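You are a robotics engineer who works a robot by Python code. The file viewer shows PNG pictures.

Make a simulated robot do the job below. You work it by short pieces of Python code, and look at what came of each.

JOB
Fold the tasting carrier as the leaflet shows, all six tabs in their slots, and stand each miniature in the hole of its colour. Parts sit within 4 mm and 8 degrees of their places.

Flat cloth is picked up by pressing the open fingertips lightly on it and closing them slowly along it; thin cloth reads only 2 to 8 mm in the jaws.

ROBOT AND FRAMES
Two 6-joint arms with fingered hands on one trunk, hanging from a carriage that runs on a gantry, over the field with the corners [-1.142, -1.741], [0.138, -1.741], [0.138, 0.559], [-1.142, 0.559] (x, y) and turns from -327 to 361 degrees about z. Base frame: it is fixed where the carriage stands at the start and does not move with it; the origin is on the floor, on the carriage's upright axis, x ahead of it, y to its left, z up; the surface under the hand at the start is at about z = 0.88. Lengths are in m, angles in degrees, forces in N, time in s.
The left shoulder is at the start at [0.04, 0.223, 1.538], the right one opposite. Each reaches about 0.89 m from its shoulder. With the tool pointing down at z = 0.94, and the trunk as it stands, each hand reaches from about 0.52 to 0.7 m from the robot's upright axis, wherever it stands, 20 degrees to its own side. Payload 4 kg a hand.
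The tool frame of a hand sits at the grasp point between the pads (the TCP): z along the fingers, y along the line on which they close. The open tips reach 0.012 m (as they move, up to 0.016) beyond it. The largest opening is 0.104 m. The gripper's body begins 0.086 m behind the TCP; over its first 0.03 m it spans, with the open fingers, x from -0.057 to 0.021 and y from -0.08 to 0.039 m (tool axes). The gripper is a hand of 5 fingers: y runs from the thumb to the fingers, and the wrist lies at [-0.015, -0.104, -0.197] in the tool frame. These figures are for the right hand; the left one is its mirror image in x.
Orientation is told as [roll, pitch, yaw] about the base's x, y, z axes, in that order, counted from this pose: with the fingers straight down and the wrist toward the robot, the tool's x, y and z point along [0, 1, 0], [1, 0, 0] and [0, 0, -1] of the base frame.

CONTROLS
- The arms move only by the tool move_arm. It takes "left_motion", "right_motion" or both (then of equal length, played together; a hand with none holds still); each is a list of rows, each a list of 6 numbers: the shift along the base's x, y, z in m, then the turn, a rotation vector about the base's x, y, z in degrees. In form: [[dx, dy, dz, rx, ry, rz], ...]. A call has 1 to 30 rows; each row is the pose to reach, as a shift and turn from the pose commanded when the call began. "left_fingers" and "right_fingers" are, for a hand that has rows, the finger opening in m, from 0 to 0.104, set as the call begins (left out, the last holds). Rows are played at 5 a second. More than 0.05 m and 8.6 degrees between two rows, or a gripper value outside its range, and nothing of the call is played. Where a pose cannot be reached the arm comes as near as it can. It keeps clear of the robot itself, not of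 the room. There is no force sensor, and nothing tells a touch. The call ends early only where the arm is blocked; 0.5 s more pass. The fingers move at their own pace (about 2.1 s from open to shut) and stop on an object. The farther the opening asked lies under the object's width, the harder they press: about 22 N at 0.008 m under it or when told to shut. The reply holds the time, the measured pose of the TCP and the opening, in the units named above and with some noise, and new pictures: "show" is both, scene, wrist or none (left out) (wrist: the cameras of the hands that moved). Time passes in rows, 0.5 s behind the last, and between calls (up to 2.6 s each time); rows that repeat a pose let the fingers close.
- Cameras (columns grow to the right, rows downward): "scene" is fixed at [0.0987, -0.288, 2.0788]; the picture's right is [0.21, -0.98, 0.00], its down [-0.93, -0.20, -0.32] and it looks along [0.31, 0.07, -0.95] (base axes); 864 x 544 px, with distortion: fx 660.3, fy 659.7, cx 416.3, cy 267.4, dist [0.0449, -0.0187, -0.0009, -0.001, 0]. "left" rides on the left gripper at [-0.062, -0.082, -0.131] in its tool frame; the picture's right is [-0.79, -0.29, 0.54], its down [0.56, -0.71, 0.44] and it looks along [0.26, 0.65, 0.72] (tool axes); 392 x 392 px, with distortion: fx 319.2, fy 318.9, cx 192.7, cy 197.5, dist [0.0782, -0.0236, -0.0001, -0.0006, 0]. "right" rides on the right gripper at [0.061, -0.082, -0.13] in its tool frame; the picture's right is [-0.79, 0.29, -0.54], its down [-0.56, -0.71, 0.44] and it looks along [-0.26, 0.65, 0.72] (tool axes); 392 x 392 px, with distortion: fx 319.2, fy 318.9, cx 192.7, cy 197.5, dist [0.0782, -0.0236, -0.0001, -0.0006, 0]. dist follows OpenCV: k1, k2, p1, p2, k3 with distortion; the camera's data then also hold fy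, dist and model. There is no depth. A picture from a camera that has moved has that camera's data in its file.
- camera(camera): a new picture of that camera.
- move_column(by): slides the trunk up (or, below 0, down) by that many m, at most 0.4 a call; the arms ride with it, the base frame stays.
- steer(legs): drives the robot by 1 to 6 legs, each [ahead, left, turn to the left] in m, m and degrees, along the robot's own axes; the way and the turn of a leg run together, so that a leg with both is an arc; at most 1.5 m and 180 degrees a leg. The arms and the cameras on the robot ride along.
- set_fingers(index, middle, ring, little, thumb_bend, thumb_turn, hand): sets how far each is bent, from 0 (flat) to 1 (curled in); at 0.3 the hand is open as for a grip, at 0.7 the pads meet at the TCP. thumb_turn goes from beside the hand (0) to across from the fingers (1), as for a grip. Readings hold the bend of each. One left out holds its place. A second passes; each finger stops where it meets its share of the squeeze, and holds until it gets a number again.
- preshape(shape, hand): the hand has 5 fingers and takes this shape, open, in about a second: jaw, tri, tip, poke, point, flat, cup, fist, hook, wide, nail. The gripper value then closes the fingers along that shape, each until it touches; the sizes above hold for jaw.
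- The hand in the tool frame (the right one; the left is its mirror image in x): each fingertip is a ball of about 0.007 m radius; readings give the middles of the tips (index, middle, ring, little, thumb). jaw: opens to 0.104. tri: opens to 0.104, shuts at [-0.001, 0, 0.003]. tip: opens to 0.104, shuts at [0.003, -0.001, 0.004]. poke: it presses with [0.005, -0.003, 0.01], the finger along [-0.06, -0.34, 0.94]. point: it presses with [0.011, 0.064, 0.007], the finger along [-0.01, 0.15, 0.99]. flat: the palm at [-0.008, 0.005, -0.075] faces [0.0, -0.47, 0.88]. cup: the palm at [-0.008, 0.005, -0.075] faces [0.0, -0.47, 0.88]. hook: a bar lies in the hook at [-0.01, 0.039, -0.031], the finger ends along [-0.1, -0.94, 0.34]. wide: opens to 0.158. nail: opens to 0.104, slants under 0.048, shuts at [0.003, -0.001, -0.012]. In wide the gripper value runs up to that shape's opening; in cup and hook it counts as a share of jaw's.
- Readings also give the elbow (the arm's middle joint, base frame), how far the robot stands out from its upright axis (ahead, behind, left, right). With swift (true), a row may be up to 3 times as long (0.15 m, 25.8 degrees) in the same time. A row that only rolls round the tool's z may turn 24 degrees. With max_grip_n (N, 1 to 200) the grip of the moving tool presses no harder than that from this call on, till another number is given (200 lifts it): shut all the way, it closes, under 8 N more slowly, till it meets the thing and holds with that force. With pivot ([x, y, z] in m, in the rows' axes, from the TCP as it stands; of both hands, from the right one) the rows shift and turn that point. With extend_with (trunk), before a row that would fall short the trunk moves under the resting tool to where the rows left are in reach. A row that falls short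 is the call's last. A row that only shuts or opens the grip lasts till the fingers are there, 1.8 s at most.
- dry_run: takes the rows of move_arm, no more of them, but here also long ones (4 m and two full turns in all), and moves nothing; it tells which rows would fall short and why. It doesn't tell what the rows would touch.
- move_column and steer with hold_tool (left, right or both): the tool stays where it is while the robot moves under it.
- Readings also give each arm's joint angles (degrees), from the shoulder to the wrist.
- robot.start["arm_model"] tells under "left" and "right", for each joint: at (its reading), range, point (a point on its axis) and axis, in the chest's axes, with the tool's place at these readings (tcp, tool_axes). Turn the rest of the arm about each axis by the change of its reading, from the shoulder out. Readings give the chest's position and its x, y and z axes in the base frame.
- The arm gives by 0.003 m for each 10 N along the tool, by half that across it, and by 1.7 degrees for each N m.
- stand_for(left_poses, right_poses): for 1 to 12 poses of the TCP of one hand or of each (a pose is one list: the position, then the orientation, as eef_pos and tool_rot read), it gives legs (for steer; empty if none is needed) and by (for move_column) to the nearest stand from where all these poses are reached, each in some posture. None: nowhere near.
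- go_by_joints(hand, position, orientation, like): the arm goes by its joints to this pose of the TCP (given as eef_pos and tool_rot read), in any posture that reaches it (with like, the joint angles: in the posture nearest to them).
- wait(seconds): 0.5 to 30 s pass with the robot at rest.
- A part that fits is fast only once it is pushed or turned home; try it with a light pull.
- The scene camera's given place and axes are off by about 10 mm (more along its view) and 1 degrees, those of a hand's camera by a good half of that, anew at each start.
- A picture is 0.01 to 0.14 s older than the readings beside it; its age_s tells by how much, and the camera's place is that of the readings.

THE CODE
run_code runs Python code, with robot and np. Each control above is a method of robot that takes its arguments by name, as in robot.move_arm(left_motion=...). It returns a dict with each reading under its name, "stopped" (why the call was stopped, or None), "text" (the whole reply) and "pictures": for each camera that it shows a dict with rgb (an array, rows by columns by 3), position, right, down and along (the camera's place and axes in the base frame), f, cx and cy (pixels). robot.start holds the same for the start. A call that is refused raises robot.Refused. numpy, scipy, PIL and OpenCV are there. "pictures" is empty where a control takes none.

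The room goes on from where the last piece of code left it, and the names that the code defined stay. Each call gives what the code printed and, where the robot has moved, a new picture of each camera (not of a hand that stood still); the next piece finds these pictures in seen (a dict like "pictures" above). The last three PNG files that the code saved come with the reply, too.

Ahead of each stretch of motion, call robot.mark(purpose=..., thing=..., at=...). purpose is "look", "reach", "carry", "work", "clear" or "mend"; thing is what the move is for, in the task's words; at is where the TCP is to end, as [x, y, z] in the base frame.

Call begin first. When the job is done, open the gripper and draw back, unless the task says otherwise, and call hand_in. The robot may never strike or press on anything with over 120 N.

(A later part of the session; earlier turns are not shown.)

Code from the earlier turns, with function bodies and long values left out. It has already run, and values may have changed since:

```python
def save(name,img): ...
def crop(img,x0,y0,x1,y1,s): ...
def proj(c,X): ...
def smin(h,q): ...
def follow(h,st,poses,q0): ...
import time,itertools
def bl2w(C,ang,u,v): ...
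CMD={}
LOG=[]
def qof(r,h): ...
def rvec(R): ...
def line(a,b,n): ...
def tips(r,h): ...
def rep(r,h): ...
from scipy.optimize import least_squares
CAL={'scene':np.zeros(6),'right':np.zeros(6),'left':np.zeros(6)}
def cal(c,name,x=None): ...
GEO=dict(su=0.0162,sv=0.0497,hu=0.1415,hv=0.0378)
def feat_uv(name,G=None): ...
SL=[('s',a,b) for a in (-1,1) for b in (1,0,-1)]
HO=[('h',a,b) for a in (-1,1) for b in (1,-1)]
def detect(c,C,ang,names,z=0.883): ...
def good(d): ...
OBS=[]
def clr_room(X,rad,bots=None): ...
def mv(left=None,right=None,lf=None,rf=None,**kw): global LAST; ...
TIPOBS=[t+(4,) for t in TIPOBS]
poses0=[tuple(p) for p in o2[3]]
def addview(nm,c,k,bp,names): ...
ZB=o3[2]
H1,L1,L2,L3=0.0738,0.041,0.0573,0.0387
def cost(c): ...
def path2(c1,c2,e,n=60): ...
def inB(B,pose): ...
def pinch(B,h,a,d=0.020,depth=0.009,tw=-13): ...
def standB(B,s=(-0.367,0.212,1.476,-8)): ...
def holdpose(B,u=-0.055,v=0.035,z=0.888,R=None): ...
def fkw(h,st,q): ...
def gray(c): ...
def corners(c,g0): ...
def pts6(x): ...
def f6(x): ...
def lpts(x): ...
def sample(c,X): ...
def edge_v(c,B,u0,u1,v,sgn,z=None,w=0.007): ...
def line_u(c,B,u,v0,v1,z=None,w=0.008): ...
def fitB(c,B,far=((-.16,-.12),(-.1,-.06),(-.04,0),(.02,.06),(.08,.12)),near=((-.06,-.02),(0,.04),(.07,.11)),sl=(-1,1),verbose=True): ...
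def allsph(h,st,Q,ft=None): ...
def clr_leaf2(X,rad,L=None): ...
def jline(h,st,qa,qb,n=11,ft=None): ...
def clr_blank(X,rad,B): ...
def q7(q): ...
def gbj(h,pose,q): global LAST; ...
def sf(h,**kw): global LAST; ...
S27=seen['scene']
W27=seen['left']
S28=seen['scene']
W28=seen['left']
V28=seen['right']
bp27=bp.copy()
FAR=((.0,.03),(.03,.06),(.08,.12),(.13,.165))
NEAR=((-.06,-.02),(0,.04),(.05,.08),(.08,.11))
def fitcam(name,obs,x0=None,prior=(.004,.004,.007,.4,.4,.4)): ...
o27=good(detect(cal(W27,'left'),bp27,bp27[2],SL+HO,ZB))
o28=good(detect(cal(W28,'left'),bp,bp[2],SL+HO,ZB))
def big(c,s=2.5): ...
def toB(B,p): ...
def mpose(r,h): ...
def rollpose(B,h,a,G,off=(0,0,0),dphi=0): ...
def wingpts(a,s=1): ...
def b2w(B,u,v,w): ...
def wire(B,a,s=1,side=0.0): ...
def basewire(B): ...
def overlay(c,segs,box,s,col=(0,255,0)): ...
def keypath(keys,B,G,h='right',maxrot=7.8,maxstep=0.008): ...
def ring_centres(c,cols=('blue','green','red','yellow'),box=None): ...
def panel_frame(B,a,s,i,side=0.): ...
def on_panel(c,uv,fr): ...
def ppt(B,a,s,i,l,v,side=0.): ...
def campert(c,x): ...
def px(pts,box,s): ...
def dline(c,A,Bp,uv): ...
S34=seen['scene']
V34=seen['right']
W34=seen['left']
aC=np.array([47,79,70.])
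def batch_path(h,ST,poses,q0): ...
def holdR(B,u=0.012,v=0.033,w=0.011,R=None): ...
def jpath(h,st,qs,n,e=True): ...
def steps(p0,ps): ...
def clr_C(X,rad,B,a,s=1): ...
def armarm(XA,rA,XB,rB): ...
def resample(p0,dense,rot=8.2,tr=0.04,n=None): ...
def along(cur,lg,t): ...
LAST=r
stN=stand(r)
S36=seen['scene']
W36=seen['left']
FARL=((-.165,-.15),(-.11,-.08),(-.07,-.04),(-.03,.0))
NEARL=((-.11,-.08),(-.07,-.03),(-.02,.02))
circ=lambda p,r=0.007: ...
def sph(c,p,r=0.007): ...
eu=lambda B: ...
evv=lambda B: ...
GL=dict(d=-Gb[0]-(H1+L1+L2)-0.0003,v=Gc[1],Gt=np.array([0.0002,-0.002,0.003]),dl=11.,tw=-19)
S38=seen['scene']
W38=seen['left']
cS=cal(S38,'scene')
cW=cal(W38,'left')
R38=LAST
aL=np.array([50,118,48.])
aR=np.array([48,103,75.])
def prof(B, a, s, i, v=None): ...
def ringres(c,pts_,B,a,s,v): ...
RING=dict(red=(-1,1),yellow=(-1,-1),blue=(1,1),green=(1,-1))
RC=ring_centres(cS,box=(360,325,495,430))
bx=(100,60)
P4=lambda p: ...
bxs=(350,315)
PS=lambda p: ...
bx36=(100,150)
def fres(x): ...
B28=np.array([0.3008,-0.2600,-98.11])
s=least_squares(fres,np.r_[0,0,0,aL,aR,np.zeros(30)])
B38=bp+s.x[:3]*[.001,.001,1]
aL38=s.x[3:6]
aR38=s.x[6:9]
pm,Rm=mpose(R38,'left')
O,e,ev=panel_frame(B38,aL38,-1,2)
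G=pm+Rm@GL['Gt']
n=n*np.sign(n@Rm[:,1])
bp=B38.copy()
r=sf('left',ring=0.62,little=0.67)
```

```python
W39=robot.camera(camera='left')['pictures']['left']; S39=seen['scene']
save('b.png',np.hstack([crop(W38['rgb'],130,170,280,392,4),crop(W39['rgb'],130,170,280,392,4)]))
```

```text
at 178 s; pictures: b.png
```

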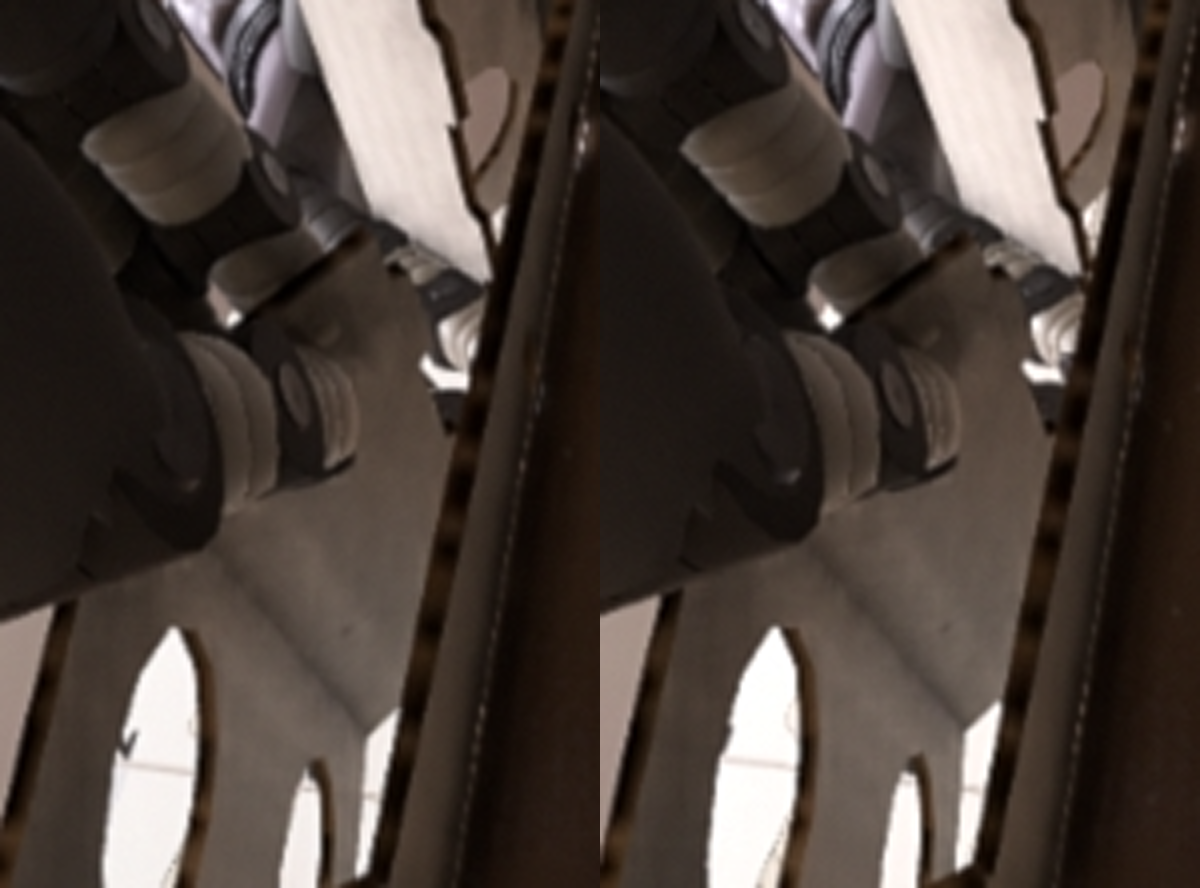

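```python
a39=np.array([50.3,122.0,41.7])
GL2=dict(GL,d=0.0184,dl=21.,Gt=np.array([0.0002,-0.0005,0.003])); GL2['v']=toB(bp,CMD['left'][0]+CMD['left'][1]@GL2['Gt'])[1]
p_=rollpose(bp,'left',a39,GL2); d_=toB(bp,CMD['left'][0])-toB(bp,p_[0]); offL=np.array([-d_[0],d_[1],d_[2]]); print('off',offL.round(4),rvec(p_[1]@CMD['left'][1].T).round(2))
KL2=[a39,(50,114,80),(50,108,119),(88,84,98)]
AL=keypath(KL2,bp,GL2,'left',maxrot=7.5,maxstep=0.005); ps=[rollpose(bp,'left',a,GL2,off=offL) for a in AL]
Q,ok=follow('left',stN,ps,qof(LAST,'left')); XL_,rL=allsph('left',stN,Q,np.array(LAST['left_fingertips']+[[-0.007,0.021,-0.010],[-0.008,0.035,-0.035],[0.03,0.035,-0.035],[0.047,0.025,-0.025]])); print(ok)
for a,p,q,c_,c2,x_ in zip(AL,ps,Q,clr_room(XL_[:,:11],rL[:11]),clr_C(XL_,rL,bp,aR38),XL_):
    P_,f=wingpts(a); tip=P_[3]+0.0029*np.array([np.cos(f[2]),np.sin(f[2])]); print(a.round(0),(toB(bp,p[0])*1000).round(0),'tab',(tip*1000).round(0),q.round(0),round(smin('left',q),3),round(c_,3),'toC',round(c2,3),'DIP',(toB(bp,x_[17])*1000).round(0))
```

```text
off [-0.001 -0.    -0.001] [-0.   -0.   -0.28]
True
[ 50. 120.  51.] [-29. -66.  29.] tab [12. 14.] [-19.  10.  62. -52.  72. -18.] 0.089 0.067 toC 0.033 DIP [ -9. -78.  35.]
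[ 50. 118.  61.] [-31. -66.  29.] tab [17. 12.] [-22.  11.  67. -56.  67. -20.] 0.094 0.067 toC 0.033 DIP [-10. -78.  33.]
[ 50. 116.  70.] [-33. -66.  29.] tab [22. 11.] [-24.  11.  72. -59.  62. -22.] 0.097 0.066 toC 0.035 DIP [-12. -78.  31.]
[ 50. 114.  80.] [-36. -66.  30.] tab [27. 10.] [-26.  12.  76. -64.  56. -23.] 0.095 0.065 toC 0.035 DIP [-15. -78.  29.]
[ 50. 113.  88.] [-38. -66.  30.] tab [32.  9.] [-27.  12.  80. -68.  52. -24.] 0.091 0.064 toC 0.035 DIP [-17. -78.  27.]
[ 50. 112.  96.] [-40. -66.  31.] tab [37.  9.] [-29.  12.  83. -72.  47. -25.] 0.085 0.062 toC 0.036 DIP [-20. -78.  25.]
[ 50. 110. 103.] [-43. -66.  32.] tab [42.  9.] [-30.  12.  86. -77.  43. -26.] 0.077 0.06 toC 0.038 DIP [-23. -78.  23.]
[ 50. 109. 111.] [-45. -66.  33.] tab [47. 10.] [-31.  12.  89. -83.  39. -25.] 0.069 0.058 toC 0.037 DIP [-27. -78.  22.]
[ 50. 108. 119.] [-48. -66.  34.] tab [52. 12.] [-32.  12.  91. -89.  35. -25.] 0.06 0.056 toC 0.035 DIP [-31. -78.  21.]
[ 55. 105. 116.] [-44. -66.  34.] tab [48. 12.] [-32.  12.  91. -89.  36. -25.] 0.061 0.057 toC 0.032 DIP [-26. -78.  22.]
[ 61. 101. 113.] [-39. -66.  34.] tab [43. 12.] [-32.  11.  91. -88.  36. -24.] 0.062 0.057 toC 0.03 DIP [-22. -78.  22.]
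[ 66.  98. 110.] [-35. -66.  34.] tab [38. 12.] [-32.  11.  91. -88.  37. -24.] 0.063 0.057 toC 0.027 DIP [-17. -78.  22.]
[ 72.  94. 107.] [-30. -66.  34.] tab [33. 11.] [-32.  10.  90. -88.  37. -25.] 0.064 0.057 toC 0.024 DIP [-13. -78.  22.]
[ 77.  91. 104.] [-26. -66.  33.] tab [28. 10.] [-32.   9.  90. -87.  38. -25.] 0.065 0.056 toC 0.021 DIP [ -8. -78.  21.]
[ 83.  87. 101.] [-21. -66.  31.] tab [23.  9.] [-32.   9.  90. -87.  39. -25.] 0.066 0.055 toC 0.018 DIP [ -3. -78.  21.]
[88. 84. 98.] [-17. -66.  30.] tab [18.  7.] [-31.   8.  89. -86.  39. -26.] 0.067 0.054 toC 0.015 DIP [  1. -78.  19.]
at 178 s; pictures: none, as the robot has not moved
```

```python
h4=(CMD['right'][0]-[0,0,0.003],CMD['right'][1])
robot.mark(purpose='work',thing='red and yellow wing of the carrier',at=[float(x) for x in rollpose(bp,'left',(90,90,90),GL2)[0]])
r=mv(left=ps[:9],right=line(CMD['right'],h4,3)+[h4]*6); rep(r,'left'); rep(r,'right'); print(r['left_bend'],r['left_fingertips'],r['right_bend'])
S40=r['pictures'].get('scene') if r['pictures'] else None
```

```text
t 179.9 left [0.2262, -0.2239, 0.9132] [71.0, 27.7, -82.7] err [ 1.8  1.8  1.4 -0.3 -0.   0.2] open 0.0 q [-31.5, 12.2, 0.0, 90.7, -88.4, 35.4, -24.6] tipz [0.904 0.919 0.93  0.95  0.913]
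t 179.9 right [0.3436, -0.3292, 0.8788] [14.5, -16.6, 110.6] err [2.7 1.9 6.8 1.7 0.1 0.5] open 0.1496 q [24.0, -8.2, 0.0, 34.9, -132.0, 78.1, 77.8] tipz [0.897 0.89  0.888 0.898 0.96 ]
[0.69, 0.71, 0.64, 0.67, 0.7, 1.0] [[-0.0055, 0.0081, 0.0042], [0.0099, 0.0031, 0.0037], [0.0277, 0.0114, 0.0032], [0.0466, 0.0114, -0.0118], [-0.0027, -0.0061, 0.0034]] [0.29, 0.3, 0.3, 0.3, 0.05, 0.09]
at 180 s; pictures: scene, left
```

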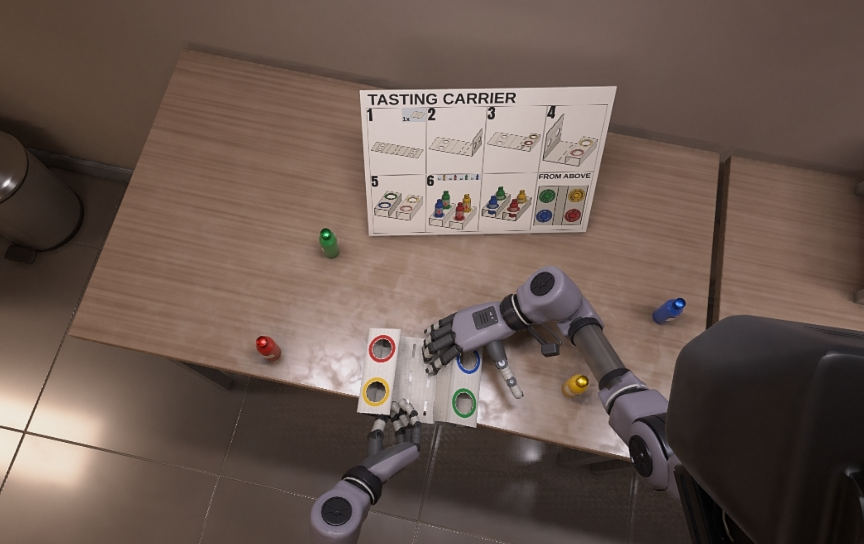

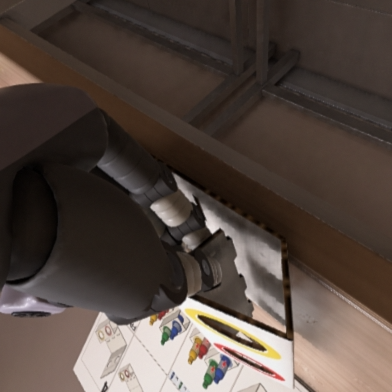

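```python
S40=seen['scene']; W40=seen['left']; R40=LAST; cS=cal(S40,'scene'); cW=cal(W40,'left')
aL=np.array([50,112,100.])
def fedges(B,aL,aR): return [[prof(B,aL,-1,i) for i in (3,2,1,0)]+[prof(B,aR,1,i) for i in range(4)]]
save('a.png',overlay(cS,wire(bp,aL,-1,-0.00125)[:2]+wire(bp,aL,-1,-0.00125)[6:]+basewire(bp),(350,315,500,440),7.5))
save('b.png',overlay(cW,fedges(bp,aL,aR38)+wire(bp,aL,-1,0.00125)[3:6],(140,160,320,392),5))
```

```text
at 180 s; pictures: a.png, b.png
```

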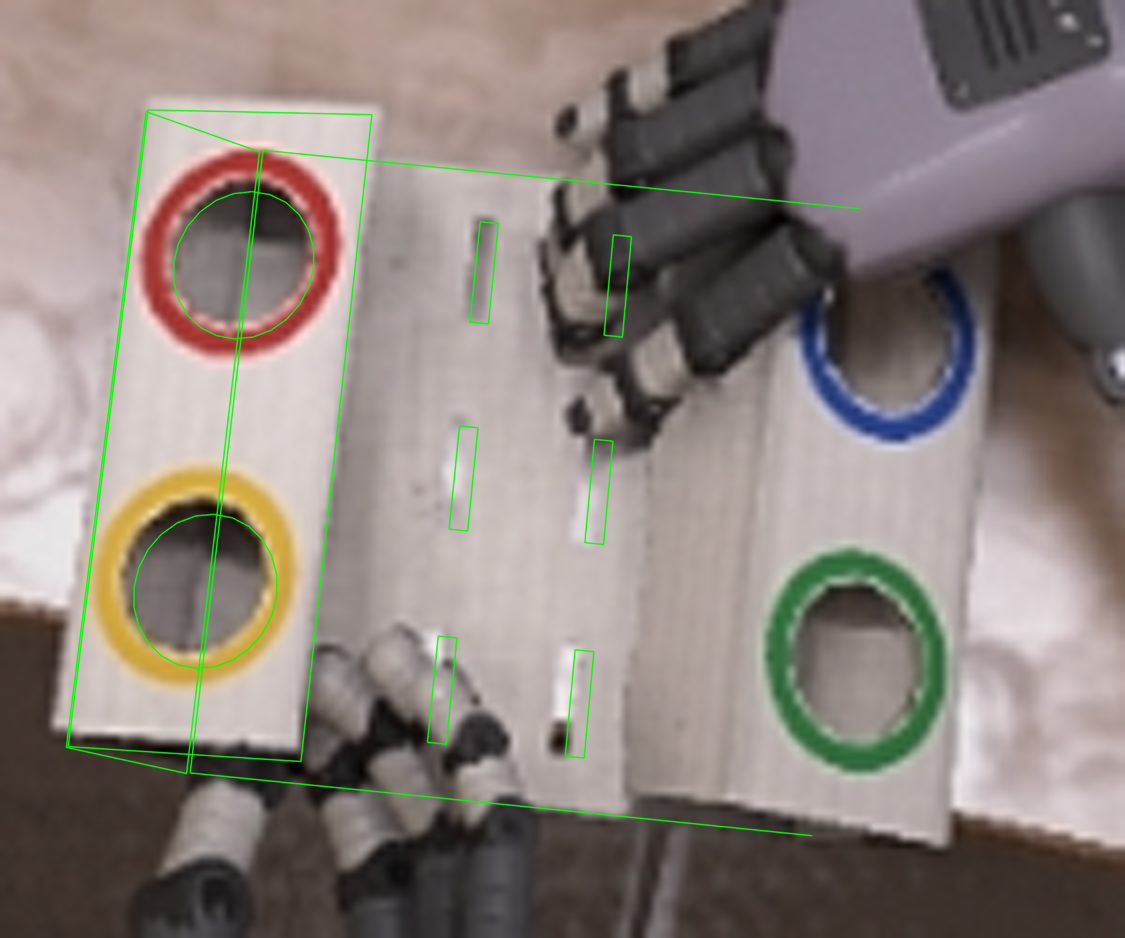

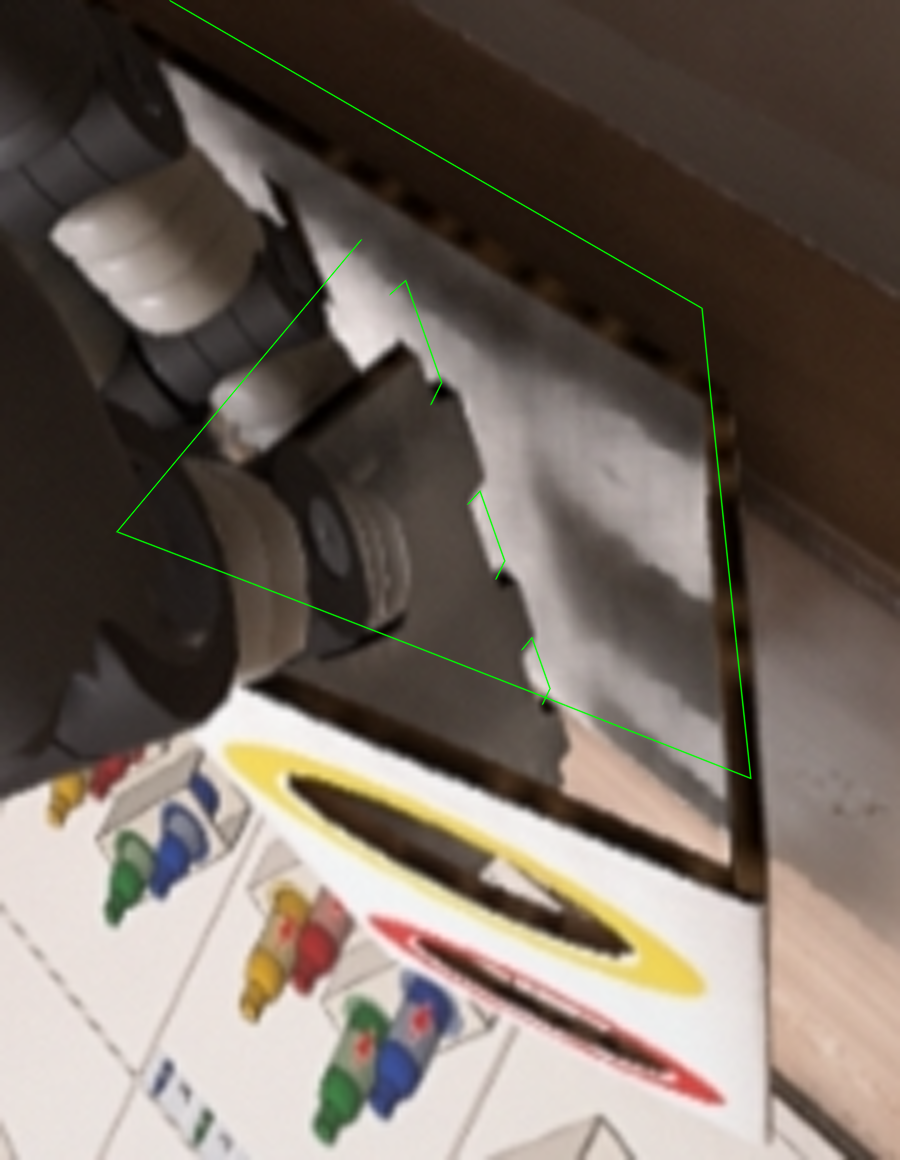

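```python
print([(o[0],o[2],len(o[3])) for o in OBS], np.round(poses0,3), [(t[0],np.round(t[2],4),np.round(t[3],1),t[4]) for t in TIPOBS])
def tipview(c,name,T,box,s):
    cc=cal(c,name); return overlay(cc,[sph(cc,t) for t in T],box,s)
R34=[r_ for r_ in LOG if abs(r_['time']-152.7)<0.06][0]; R36=[r_ for r_ in LOG if abs(r_['time']-166.0)<0.06][0]; R26=[r_ for r_ in LOG if abs(r_['time']-124.3)<0.06][0]; R33=[r_ for r_ in LOG if abs(r_['time']-150.5)<0.06][0]
save('a.png',np.hstack([tipview(V34,'right',tips(R34,'right')[[0,1]],(160,160,270,270),6),tipview(W36,'left',tips(R36,'left')[[0,1]],(120,160,230,270),6)]))
save('b.png',overlay(cal(V34,'right'),[],(0,210,220,392),5))
save('c.png',overlay(cal(V28,'right'),[],(110,220,260,370),6))
```

```text
[('scene', 0, 9), ('right', 0, 8), ('scene', 1, 9), ('right', 1, 8), ('scene', 2, 7), ('right', 2, 6), ('scene', 3, 5), ('right', 3, 5), ('scene', 4, 7), ('scene', 5, 7), ('right', 5, 1), ('scene', 6, 8)] [[  0.458  -0.308 -48.23 ]
 [  0.464  -0.313 -47.686]
 [  0.467  -0.318 -47.029]
 [  0.428  -0.305 -51.062]
 [  0.468  -0.312 -47.9  ]
 [  0.491  -0.32  -44.   ]
 [  0.471  -0.298 -48.7  ]] [('right', array([[ 0.465, -0.353,  0.891],
       [ 0.469, -0.373,  0.892],
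       [ 0.379, -0.385,  0.891]]), array([[200.7, 203. ],
       [226.3, 217. ],
       [163.7, 353. ]]), 4)]
at 180 s; pictures: a.png, b.png, c.png
```

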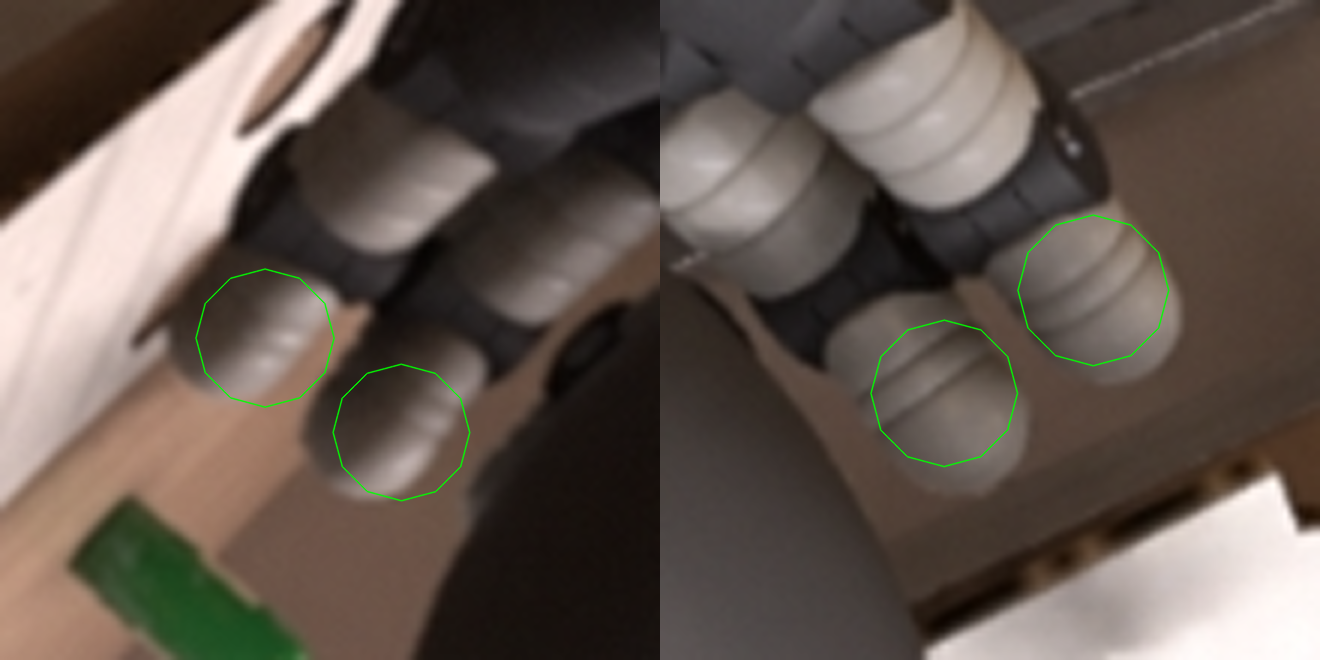

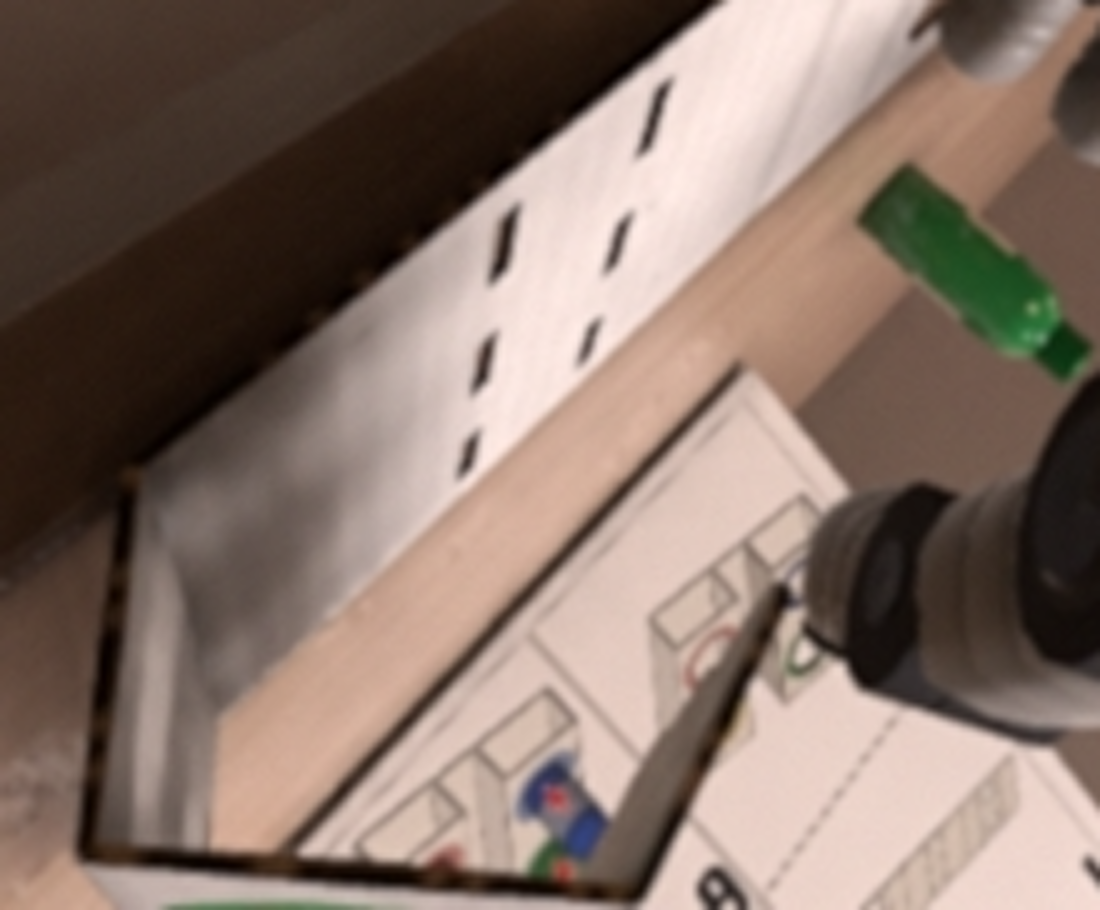

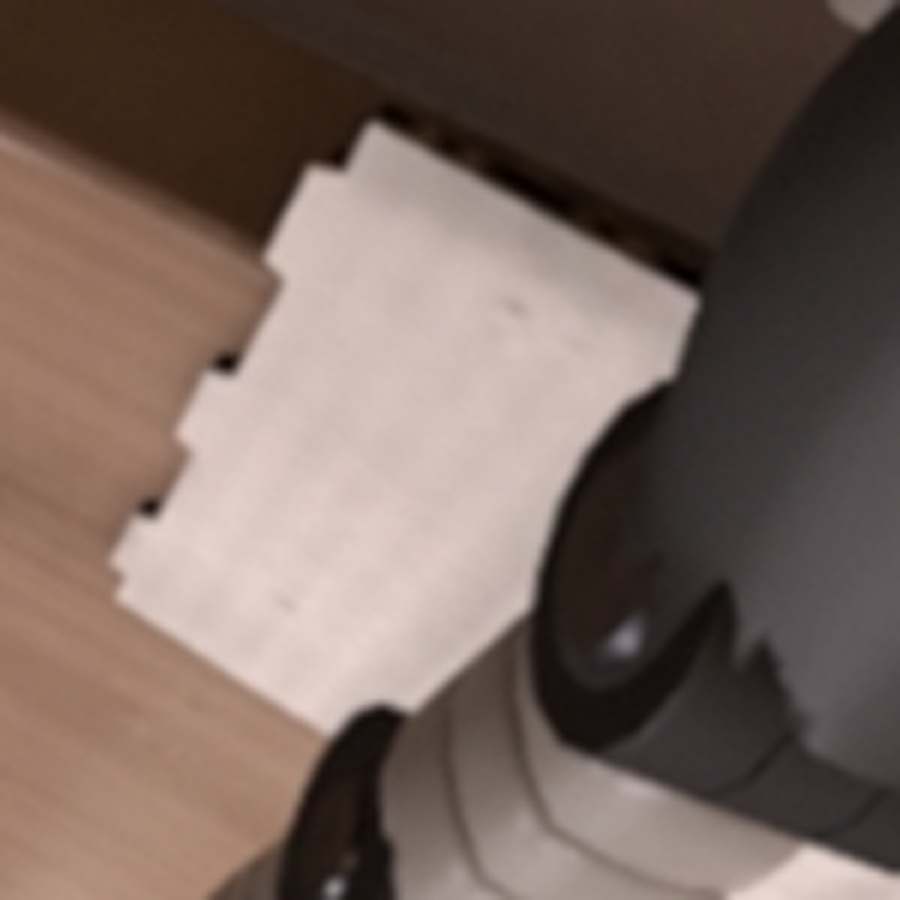

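```python
ZT0,ZB0=0.8768,0.879; ZT,ZB=ZT0,ZB0; CAL0={k:v.copy() for k,v in CAL.items()}
Bs={'27':bp27.copy(),
 '28':fitB(cal(S28,'scene'),B28,far=FAR,near=NEAR,sl=(1,)),
 '34':fitB(cal(S34,'scene'),[0.295,-0.266,-82.6],far=((-.165,-.15),(-.07,-.04),(-.03,.0),(0,0.02)),near=((-.165,-.13),(-.12,-.08),(-.07,-.03),(-.02,.02)),sl=(-1,1)),
 '36':fitB(cal(S36,'scene'),[0.295,-0.266,-82.6],far=FARL,near=NEARL,sl=(-1,))}
SCN={'27':S27,'28':S28,'34':S34,'36':S36}; VP=[(-.1,.07),(-.1,-.07),(.05,.07),(.05,-.07)]
VOB={k:proj(cal(SCN[k],'scene'),np.array([np.r_[bl2w(B,B[2],u,v),ZB0] for u,v in VP])) for k,B in Bs.items()}
o34={k:v for k,v in good(detect(cal(W34,'left',np.array([1.357e-3,4.769e-3,8.236e-3,0.154,0.515,-0.495])),Bs['34'],Bs['34'][2],SL+HO[:2],ZB0)).items()}; print(list(o34))
RC38=ring_centres(cal(S38,'scene'),box=(360,325,495,430)); RC40=ring_centres(cal(S40,'scene'),box=(355,325,495,430)); RC34=ring_centres(cal(S34,'scene'),('blue','green'),(440,330,500,440))
U6=np.array([.001,.001,.001,1,1,1]); U3=np.array([.001,.001,1])
HV=[o for o in OBS if o[0]!='scene']; nH=len(HV)
B0={**{i:np.array(p) for i,p in enumerate(poses0)},**Bs,'38':B38,'40':B38+[0.002,0,-1.7]}; BK=list(B0)
A0={'R34':aC,'L38':aL38,'R38':aR38,'L40':np.array([50,112,105.]),'R40':aR38}; AK=list(A0)
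PK=['W27','W28','W34','W36','W38','W40','V28','V34']+['h%d'%i for i in range(nH)]
def unp(x):
    cl={n:x[6*i:6*i+6]*U6 for i,n in enumerate(('scene','right','left'))}; k=19
    Bq={n:B0[n]+x[k+3*i:k+3*i+3]*U3 for i,n in enumerate(BK)}; k+=3*len(BK)
    Aq={n:A0[n]+x[k+3*i:k+3*i+3] for i,n in enumerate(AK)}; k+=3*len(AK)
    Pq={n:x[k+6*i:k+6*i+6] for i,n in enumerate(PK)}
    return cl,ZT0+x[18]*0.001,Bq,Aq,Pq
def ba(x,parts=False):
    global ZT
    cl,ZT,Bq,Aq,Pq=unp(x); r={}; top=lambda B,u,v:b2w(B,u,v,0.00125)
    HC=lambda c,nm,k:campert(cal(c,nm,cl[nm]),Pq[k]*U6); SC=lambda c:cal(c,'scene',cl['scene'])
    feats=lambda c,B,d,sg:((proj(c,np.array([top(B,*feat_uv(f)) for f in d]))-np.array(list(d.values())))/sg).ravel()
    j=0
    for nm,c,k,d in OBS:
        if nm=='scene': r['s%d'%k]=feats(SC(c),Bq[k],d,0.25)
        else: r['h%d'%j]=feats(HC(c,nm,'h%d'%j),Bq[k],d,0.7); j+=1
    for k in VOB: r['S'+k]=((proj(SC(SCN[k]),np.array([top(Bq[k],u,v) for u,v in VP]))-VOB[k])/0.25).ravel()
    r['W27']=feats(HC(W27,'left','W27'),Bq['27'],o27,0.6); r['W28']=feats(HC(W28,'left','W28'),Bq['28'],o28,0.6); r['W34']=feats(HC(W34,'left','W34'),Bq['34'],o34,0.6)
    B=Bq['36']; r['W36']=((proj(HC(W36,'left','W36'),np.array([top(B,-0.2108,-0.072),top(B,-0.2108,0.072)]))-px([(490,357),(618,714)],(100,150),4))/1.0).ravel()
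    r['tipL']=((proj(cal(W36,'left',cl['left']),tips(R36,'left')[:2])-px([(450,312),(297,425)],(120,160),6))/2.5).ravel()
    r['tipR']=((proj(cal(V34,'right',cl['right']),tips(R34,'right')[:2])-px([(237,337),(372,432)],(160,160),6))/2.5).ravel()
    B=Bq['28']; r['V28']=((proj(HC(V28,'right','V28'),np.array([top(B,0.2108,v) for v in (-0.072,0.072,-0.0626,-0.0384,-0.0121,0.0121,0.0384,0.0626)]))-px([(371,119),(116,599),(347,168),(283,281),(240,372),(190,452),(162,517),(123,574)],(110,220),6))/1.0).ravel()
    B=Bq['34']; c=HC(V34,'right','V34'); a=Aq['R34']
    r['V34']=((proj(c,np.array([top(B,*feat_uv(('s',s_,v))) for s_ in (1,-1) for v in (-1,0,1)]+[prof(B,a,1,i) for i in range(4)]))-px([(506,243),(484,361),(468,455),(655,117),(619,242),(589,342),(130,472),(88,853),(630,893),(783,587)],(0,210),5))/0.9).ravel()
    r['r34']=np.concatenate([ringres(SC(S34),p_[::3],B,a,*RING[k])*1.5 for k,p_ in RC34.items()])
    B=Bq['38']; c=HC(W38,'left','W38'); aL,aR=Aq['L38'],Aq['R38']
    r['W38']=np.r_[(proj(c,np.array([prof(B,aR,1,i) for i in range(4)]+[prof(B,aL,-1,3),prof(B,aL,-1,0)]))-P4([(742,184),(605,66),(373,283),(540,405),(485,674),(502,1316)])).ravel(),dline(c,prof(B,aR,1,0),prof(B,aL,-1,0),P4([(690,400),(545,1075),(510,1250)])),dline(c,prof(B,aL,-1,2),prof(B,aL,-1,3),P4([(365,763),(440,710)])),dline(c,prof(B,aL,-1,2),prof(B,aL,-1,1),P4([(185,1050),(125,1320)]))]/0.9
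    r['r38']=np.concatenate([ringres(SC(S38),p_[::3],B,aL if RING[k][0]<0 else aR,*RING[k])*1.5 for k,p_ in RC38.items()]+[dline(SC(S38),top(B,0.0164,0.05),top(B,0.0164,-0.05),PS([(574,740),(597,520)]))/0.4])
    B=Bq['40']; c=HC(W40,'left','W40'); aL,aR=Aq['L40'],Aq['R40']; P5=lambda p:px(p,(140,160),5)
    r['W40']=np.r_[(proj(c,np.array([prof(B,aL,-1,0),prof(B,aL,-1,1),prof(B,aL,-1,3),ppt(B,aL,-1,1,0,0.0756,-0.00125)]))-P5([(718,400),(746,885),(402,347),(768,1140)])).ravel(),dline(c,prof(B,aL,-1,1),prof(B,aL,-1,2),P5([(300,710),(500,785)])),dline(c,prof(B,aL,-1,0),prof(B,aR,1,0),P5([(200,72),(400,205),(600,322)])),dline(c,prof(B,aL,-1,2),prof(B,aL,-1,3),P5([(270,450)]))]/0.9
    r['r40']=np.concatenate([ringres(SC(S40),p_[::3],B,aL if RING[k][0]<0 else aR,*RING[k])*1.5 for k,p_ in RC40.items()]+[dline(SC(S40),top(B,0.0164,0.05),top(B,0.0164,-0.05),PS([(559,738),(589,500)]))/0.4,(proj(SC(S40),top(B,-0.0164,0.0505)[None])-PS([(483,271)])).ravel()/0.4,(Aq['R40']-Aq['R38'])/2])
    r['prior']=np.r_[x[:6]/[8,8,14,.7,.7,.7],x[6:12]/[4,4,7,.5,.5,.5],x[12:18]/[4,4,7,.5,.5,.5],x[18]/5,np.concatenate([Pq[k]/[.8,.8,.8,.12,.12,.12] for k in PK])]
    return r if parts else np.concatenate(list(r.values()))
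x0=np.r_[CAL['scene']/U6,CAL['right']/U6,CAL['left']/U6,1.5,np.zeros(3*len(BK)+3*len(AK)+6*len(PK))]
t0=time.time(); s=least_squares(ba,x0,loss='soft_l1',max_nfev=14); print(time.time()-t0,s.nfev,s.cost)
cl,zt_,Bq,Aq,Pq=unp(s.x); print('ZT',zt_); print({k:(v/U6).round(2) for k,v in cl.items()}); print({k:v.round(1) for k,v in Aq.items()}); print({k:Bq[k].round(4) for k in ('36','38','40')})
print({k:float(np.sqrt(np.mean(v**2)).round(1)) for k,v in ba(s.x,True).items()}); print({k:v.round(1) for k,v in Pq.items()})
sd=np.sqrt(np.diag(np.linalg.inv(s.jac.T@s.jac))); print(sd[:19].round(2)); BAS=s
```

```text
B [  0.301  -0.26  -98.107] halfwidth 0.0756 res [-0.05 -0.09  0.19 -0.05  0.06  0.   -0.05 -0.01]
B [  0.295  -0.266 -82.584] halfwidth 0.0756 res [ 0.04  0.14 -0.16 -0.02 -0.06  0.01 -0.07  0.12]
B [  0.295  -0.265 -82.591] halfwidth 0.0756 res [ 0.04 -0.06  0.18 -0.17 -0.04 -0.1   0.14]
[('s', -1, 1), ('s', -1, 0), ('s', -1, -1), ('s', 1, 0), ('s', 1, -1), ('h', -1, 1), ('h', -1, -1)]
41.84340500831604 14 145.88143444701336
ZT 0.8804440457372399
{'scene': array([ 1.79, -0.71, -1.06, -0.52, -0.32,  0.68]), 'right': array([ -0.78,  -2.67, -15.2 ,  -0.36,   0.2 ,  -0.11]), 'left': array([-1.53,  0.33,  5.93,  0.24, -0.01, -0.26])}
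{'R34': array([48.1, 76.6, 69.3]), 'L38': array([ 49.8, 122.6,  39.2]), 'R38': array([ 39.2, 113.2,  82.9]), 'L40': array([ 51.2, 109.1, 109.3]), 'R40': array([ 37.8, 113. ,  82.7])}
{'36': array([  0.294,  -0.266, -82.811]), '38': array([  0.295,  -0.265, -83.18 ]), '40': array([  0.296,  -0.263, -84.535])}
{'s0': 0.2, 'h0': 0.4, 's1': 0.2, 'h1': 0.3, 's2': 0.5, 'h2': 0.3, 's3': 0.4, 'h3': 0.2, 's4': 0.5, 's5': 0.3, 'h4': 0.1, 's6': 0.2, 'S27': 0.2, 'S28': 0.2, 'S34': 0.3, 'S36': 0.2, 'W27': 0.3, 'W28': 0.3, 'W34': 0.2, 'W36': 1.1, 'tipL': 0.6, 'tipR': 0.2, 'V28': 0.5, 'V34': 0.8, 'r34': 0.6, 'W38': 1.0, 'r38': 0.6, 'W40': 1.6, 'r40': 0.6, 'prior': 0.5}
{'W27': array([-1. ,  0.6,  0.2,  0. ,  0. , -0. ]), 'W28': array([ 0.4,  0.8, -0.5,  0. , -0.1, -0. ]), 'W34': array([-0. ,  0.1,  0.1,  0. ,  0. ,  0. ]), 'W36': array([ 0.3, -0.8,  0.2,  0.1, -0. ,  0. ]), 'W38': array([-0.4,  0.4,  0.4,  0. ,  0. , -0. ]), 'W40': array([ 0.6, -0.7, -0.6, -0.1,  0. , -0. ]), 'V28': array([-0.4,  0.3, -0.2,  0. ,  0. ,  0. ]), 'V34': array([-0.1, -0. , -0.8,  0. ,  0. , -0. ]), 'h0': array([ 0.1, -0.5,  0.1, -0.1, -0. , -0. ]), 'h1': array([ 0.1, -0.5,  0.1, -0.1, -0. , -0. ]), 'h2': array([-1.4,  0.5, -0.1,  0. ,  0.1,  0.1]), 'h3': array([ 0.8, -0.1,  0.3, -0. , -0. ,  0. ]), 'h4': array([ 0.2, -0. ,  0. , -0. , -0. ,  0. ])}
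[3.98 4.35 1.08 0.2  0.18 0.13 0.86 0.78 0.95 0.16 0.16 0.17 0.76 0.88 0.8  0.17 0.17 0.18 0.51]
at 180 s; pictures: none, as the robot has not moved
```

```python
CAL.update(cl); ZT=round(zt_,4); ZB=ZT+0.0025
bp=Bq['40'].copy(); aL40=Aq['L40']; aR40=Aq['R40']
def gripinfo(r,h,B,a,Gt,roll=None):
    s_=1 if h=='right' else -1; pm,Rm=mpose(r,h); O,e,ev=panel_frame(B,a,s_,2); G=pm+Rm@Gt; n=np.cross(e,ev); n=n*np.sign(n@Rm[:,1])
    y=Rm[:,1]; rl=np.degrees(np.arctan2(s_*(y@eu(B)),-y[2]))%360
    print('grip l,v,n(mm)',(np.array([(G-O)@e,(G-O)@ev,(G-O)@n])*1000).round(1),'roll',round(rl,1),'lag',round(rl-a.sum(),1)); return (G-O)@e,rl-a.sum()
GtL2=np.array([-0.003,0.001,0.0035]); l_,lag_=gripinfo(R40,'left',bp,aL40,GtL2)
GL3=dict(GL2,d=l_,dl=lag_,Gt=GtL2); GL3['v']=toB(bp,CMD['left'][0]+CMD['left'][1]@GtL2)[1]
def offof(B,h,a,G):
    s_=1 if h=='right' else -1; p_=rollpose(B,h,a,G); d_=toB(B,CMD[h][0])-toB(B,p_[0]); print('off',(d_*1000).round(1),'rot',rvec(p_[1]@CMD[h][1].T).round(2)); return np.array([s_*d_[0],d_[1],d_[2]])
offL=offof(bp,'left',aL40,GL3)
AL=keypath([aL40,(70,97,101),(89,83,97)],bp,GL3,'left',maxrot=7.5,maxstep=0.005); ps=[rollpose(bp,'left',a,GL3,off=offL) for a in AL]
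Q,ok=follow('left',stN,ps,qof(LAST,'left')); XL_,rL=allsph('left',stN,Q,np.array(LAST['left_fingertips']+[[-0.007,0.021,-0.010],[-0.008,0.035,-0.035],[0.03,0.035,-0.035],[0.047,0.025,-0.025]])); print(ok)
for a,p,q,c_,c2,x_ in zip(AL,ps,Q,clr_room(XL_[:,:11],rL[:11]),clr_C(XL_,rL,bp,aR40),XL_):
    P_,f=wingpts(a); tip=P_[3]+0.0029*np.array([np.cos(f[2]),np.sin(f[2])]); print(a.round(0),(toB(bp,p[0])*1000).round(0),'tab',(tip*1000).round(0),q.round(0),round(smin('left',q),3),round(c_,3),'toC',round(c2,3),'DIP',(toB(bp,x_[17])*1000).round(0))
```

```text
grip l,v,n(mm) [ 23.7 -63.   -1.3] roll 297.7 lag 28.2
off [ 0.4  0.  -1.4] rot [-0.29 -0.03 -1.59]
True
[ 57. 105. 107.] [-39. -67.  31.] tab [40. 10.] [-31.  12.  91. -89.  37. -25.] 0.063 0.055 toC 0.028 DIP [-22. -79.  18.]
[ 64. 101. 104.] [-35. -67.  31.] tab [36. 10.] [-32.  12.  91. -89.  37. -25.] 0.064 0.055 toC 0.024 DIP [-18. -79.  18.]
[ 70.  97. 101.] [-30. -67.  30.] tab [31. 10.] [-32.  11.  91. -89.  38. -25.] 0.064 0.055 toC 0.021 DIP [-13. -79.  18.]
[ 76.  92. 100.] [-25. -67.  30.] tab [26. 10.] [-32.  10.  91. -90.  37. -25.] 0.063 0.054 toC 0.018 DIP [ -8. -79.  18.]
[83. 88. 98.] [-21. -67.  29.] tab [22.  9.] [-32.   9.  91. -91.  37. -25.] 0.063 0.053 toC 0.014 DIP [ -4. -79.  17.]
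[89. 83. 97.] [-16. -67.  28.] tab [17.  7.] [-32.   9.  91. -92.  37. -25.] 0.062 0.052 toC 0.01 DIP [  1. -79.  15.]
at 180 s; pictures: none, as the robot has not moved
```

```python
offL=np.array([0,0,-0.0014])
GL3['dl']=27.9
aT=np.array([78,94,86.]); AL=keypath([aL40,aT],bp,GL3,'left',maxrot=7.5,maxstep=0.0045); n=len(AL)
ps=[rollpose(bp,'left',a,GL3,off=offL,dphi=-8.9*(i+1)/n) for i,a in enumerate(AL)]
Q,ok=follow('left',stN,ps,qof(LAST,'left')); print(ok,n,steps(CMD['left'],ps),toB(bp,ps[-1][0]))
r=mv(left=ps); rep(r,'left'); rep(r,'right'); print(r['left_fingertips'])
```

```text
True 6 (np.float64(0.004), np.float64(4.3)) [-0.021 -0.067  0.028]
t 181.8 left [0.2262, -0.2471, 0.9117] [71.2, 7.0, -84.5] err [-0.4  1.3  2.5  0.  -0.2  0. ] open 0.0 q [-28.2, 11.2, 0.0, 82.8, -73.3, 49.2, -24.8] tipz [0.904 0.919 0.935 0.958 0.909]
t 181.8 right [0.3434, -0.3289, 0.8787] [14.5, -16.8, 110.5] err [2.5 2.2 6.7 1.9 0.2 0.4] open 0.1496 q [24.0, -8.2, 0.0, 34.8, -132.0, 78.1, 77.7] tipz [0.897 0.89  0.889 0.898 0.959]
[[-0.0055, 0.0081, 0.0042], [0.0099, 0.0031, 0.0037], [0.0277, 0.0114, 0.0032], [0.0466, 0.0114, -0.0118], [-0.0027, -0.0061, 0.0034]]
at 182 s; pictures: scene, left
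```

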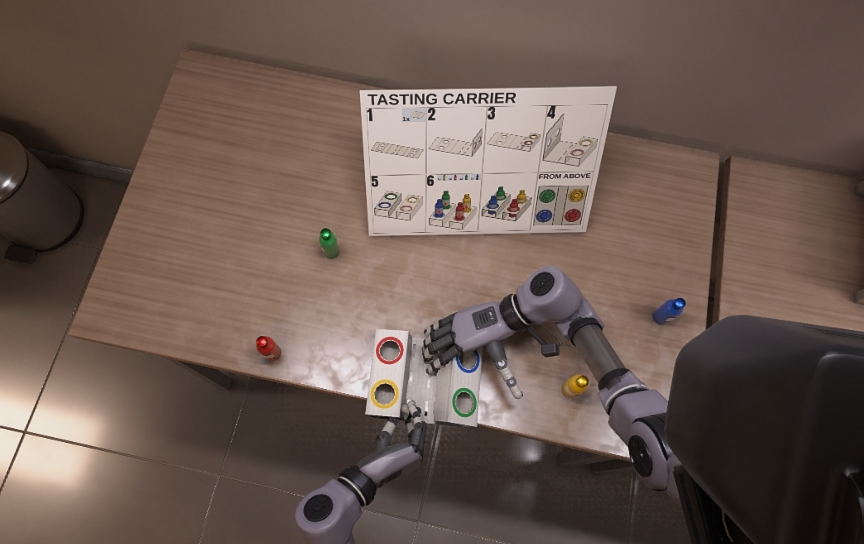

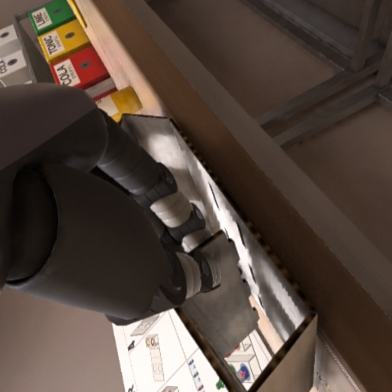

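```python
S41=seen['scene']; W41=seen['left']; R41=LAST; cS=cal(S41,'scene'); cW=cal(W41,'left')
save('a.png',overlay(cS,[],(355,315,495,440),8))
save('b.png',overlay(cW,[],(150,150,330,392),5.5))
save('c.png',overlay(cW,fedges(bp,aT,aR40)+wire(bp,aT,-1,0.00125)[3:6]+basewire(bp)[1:],(100,100,330,392),4))
```

```text
at 182 s; pictures: a.png, b.png, c.png
```

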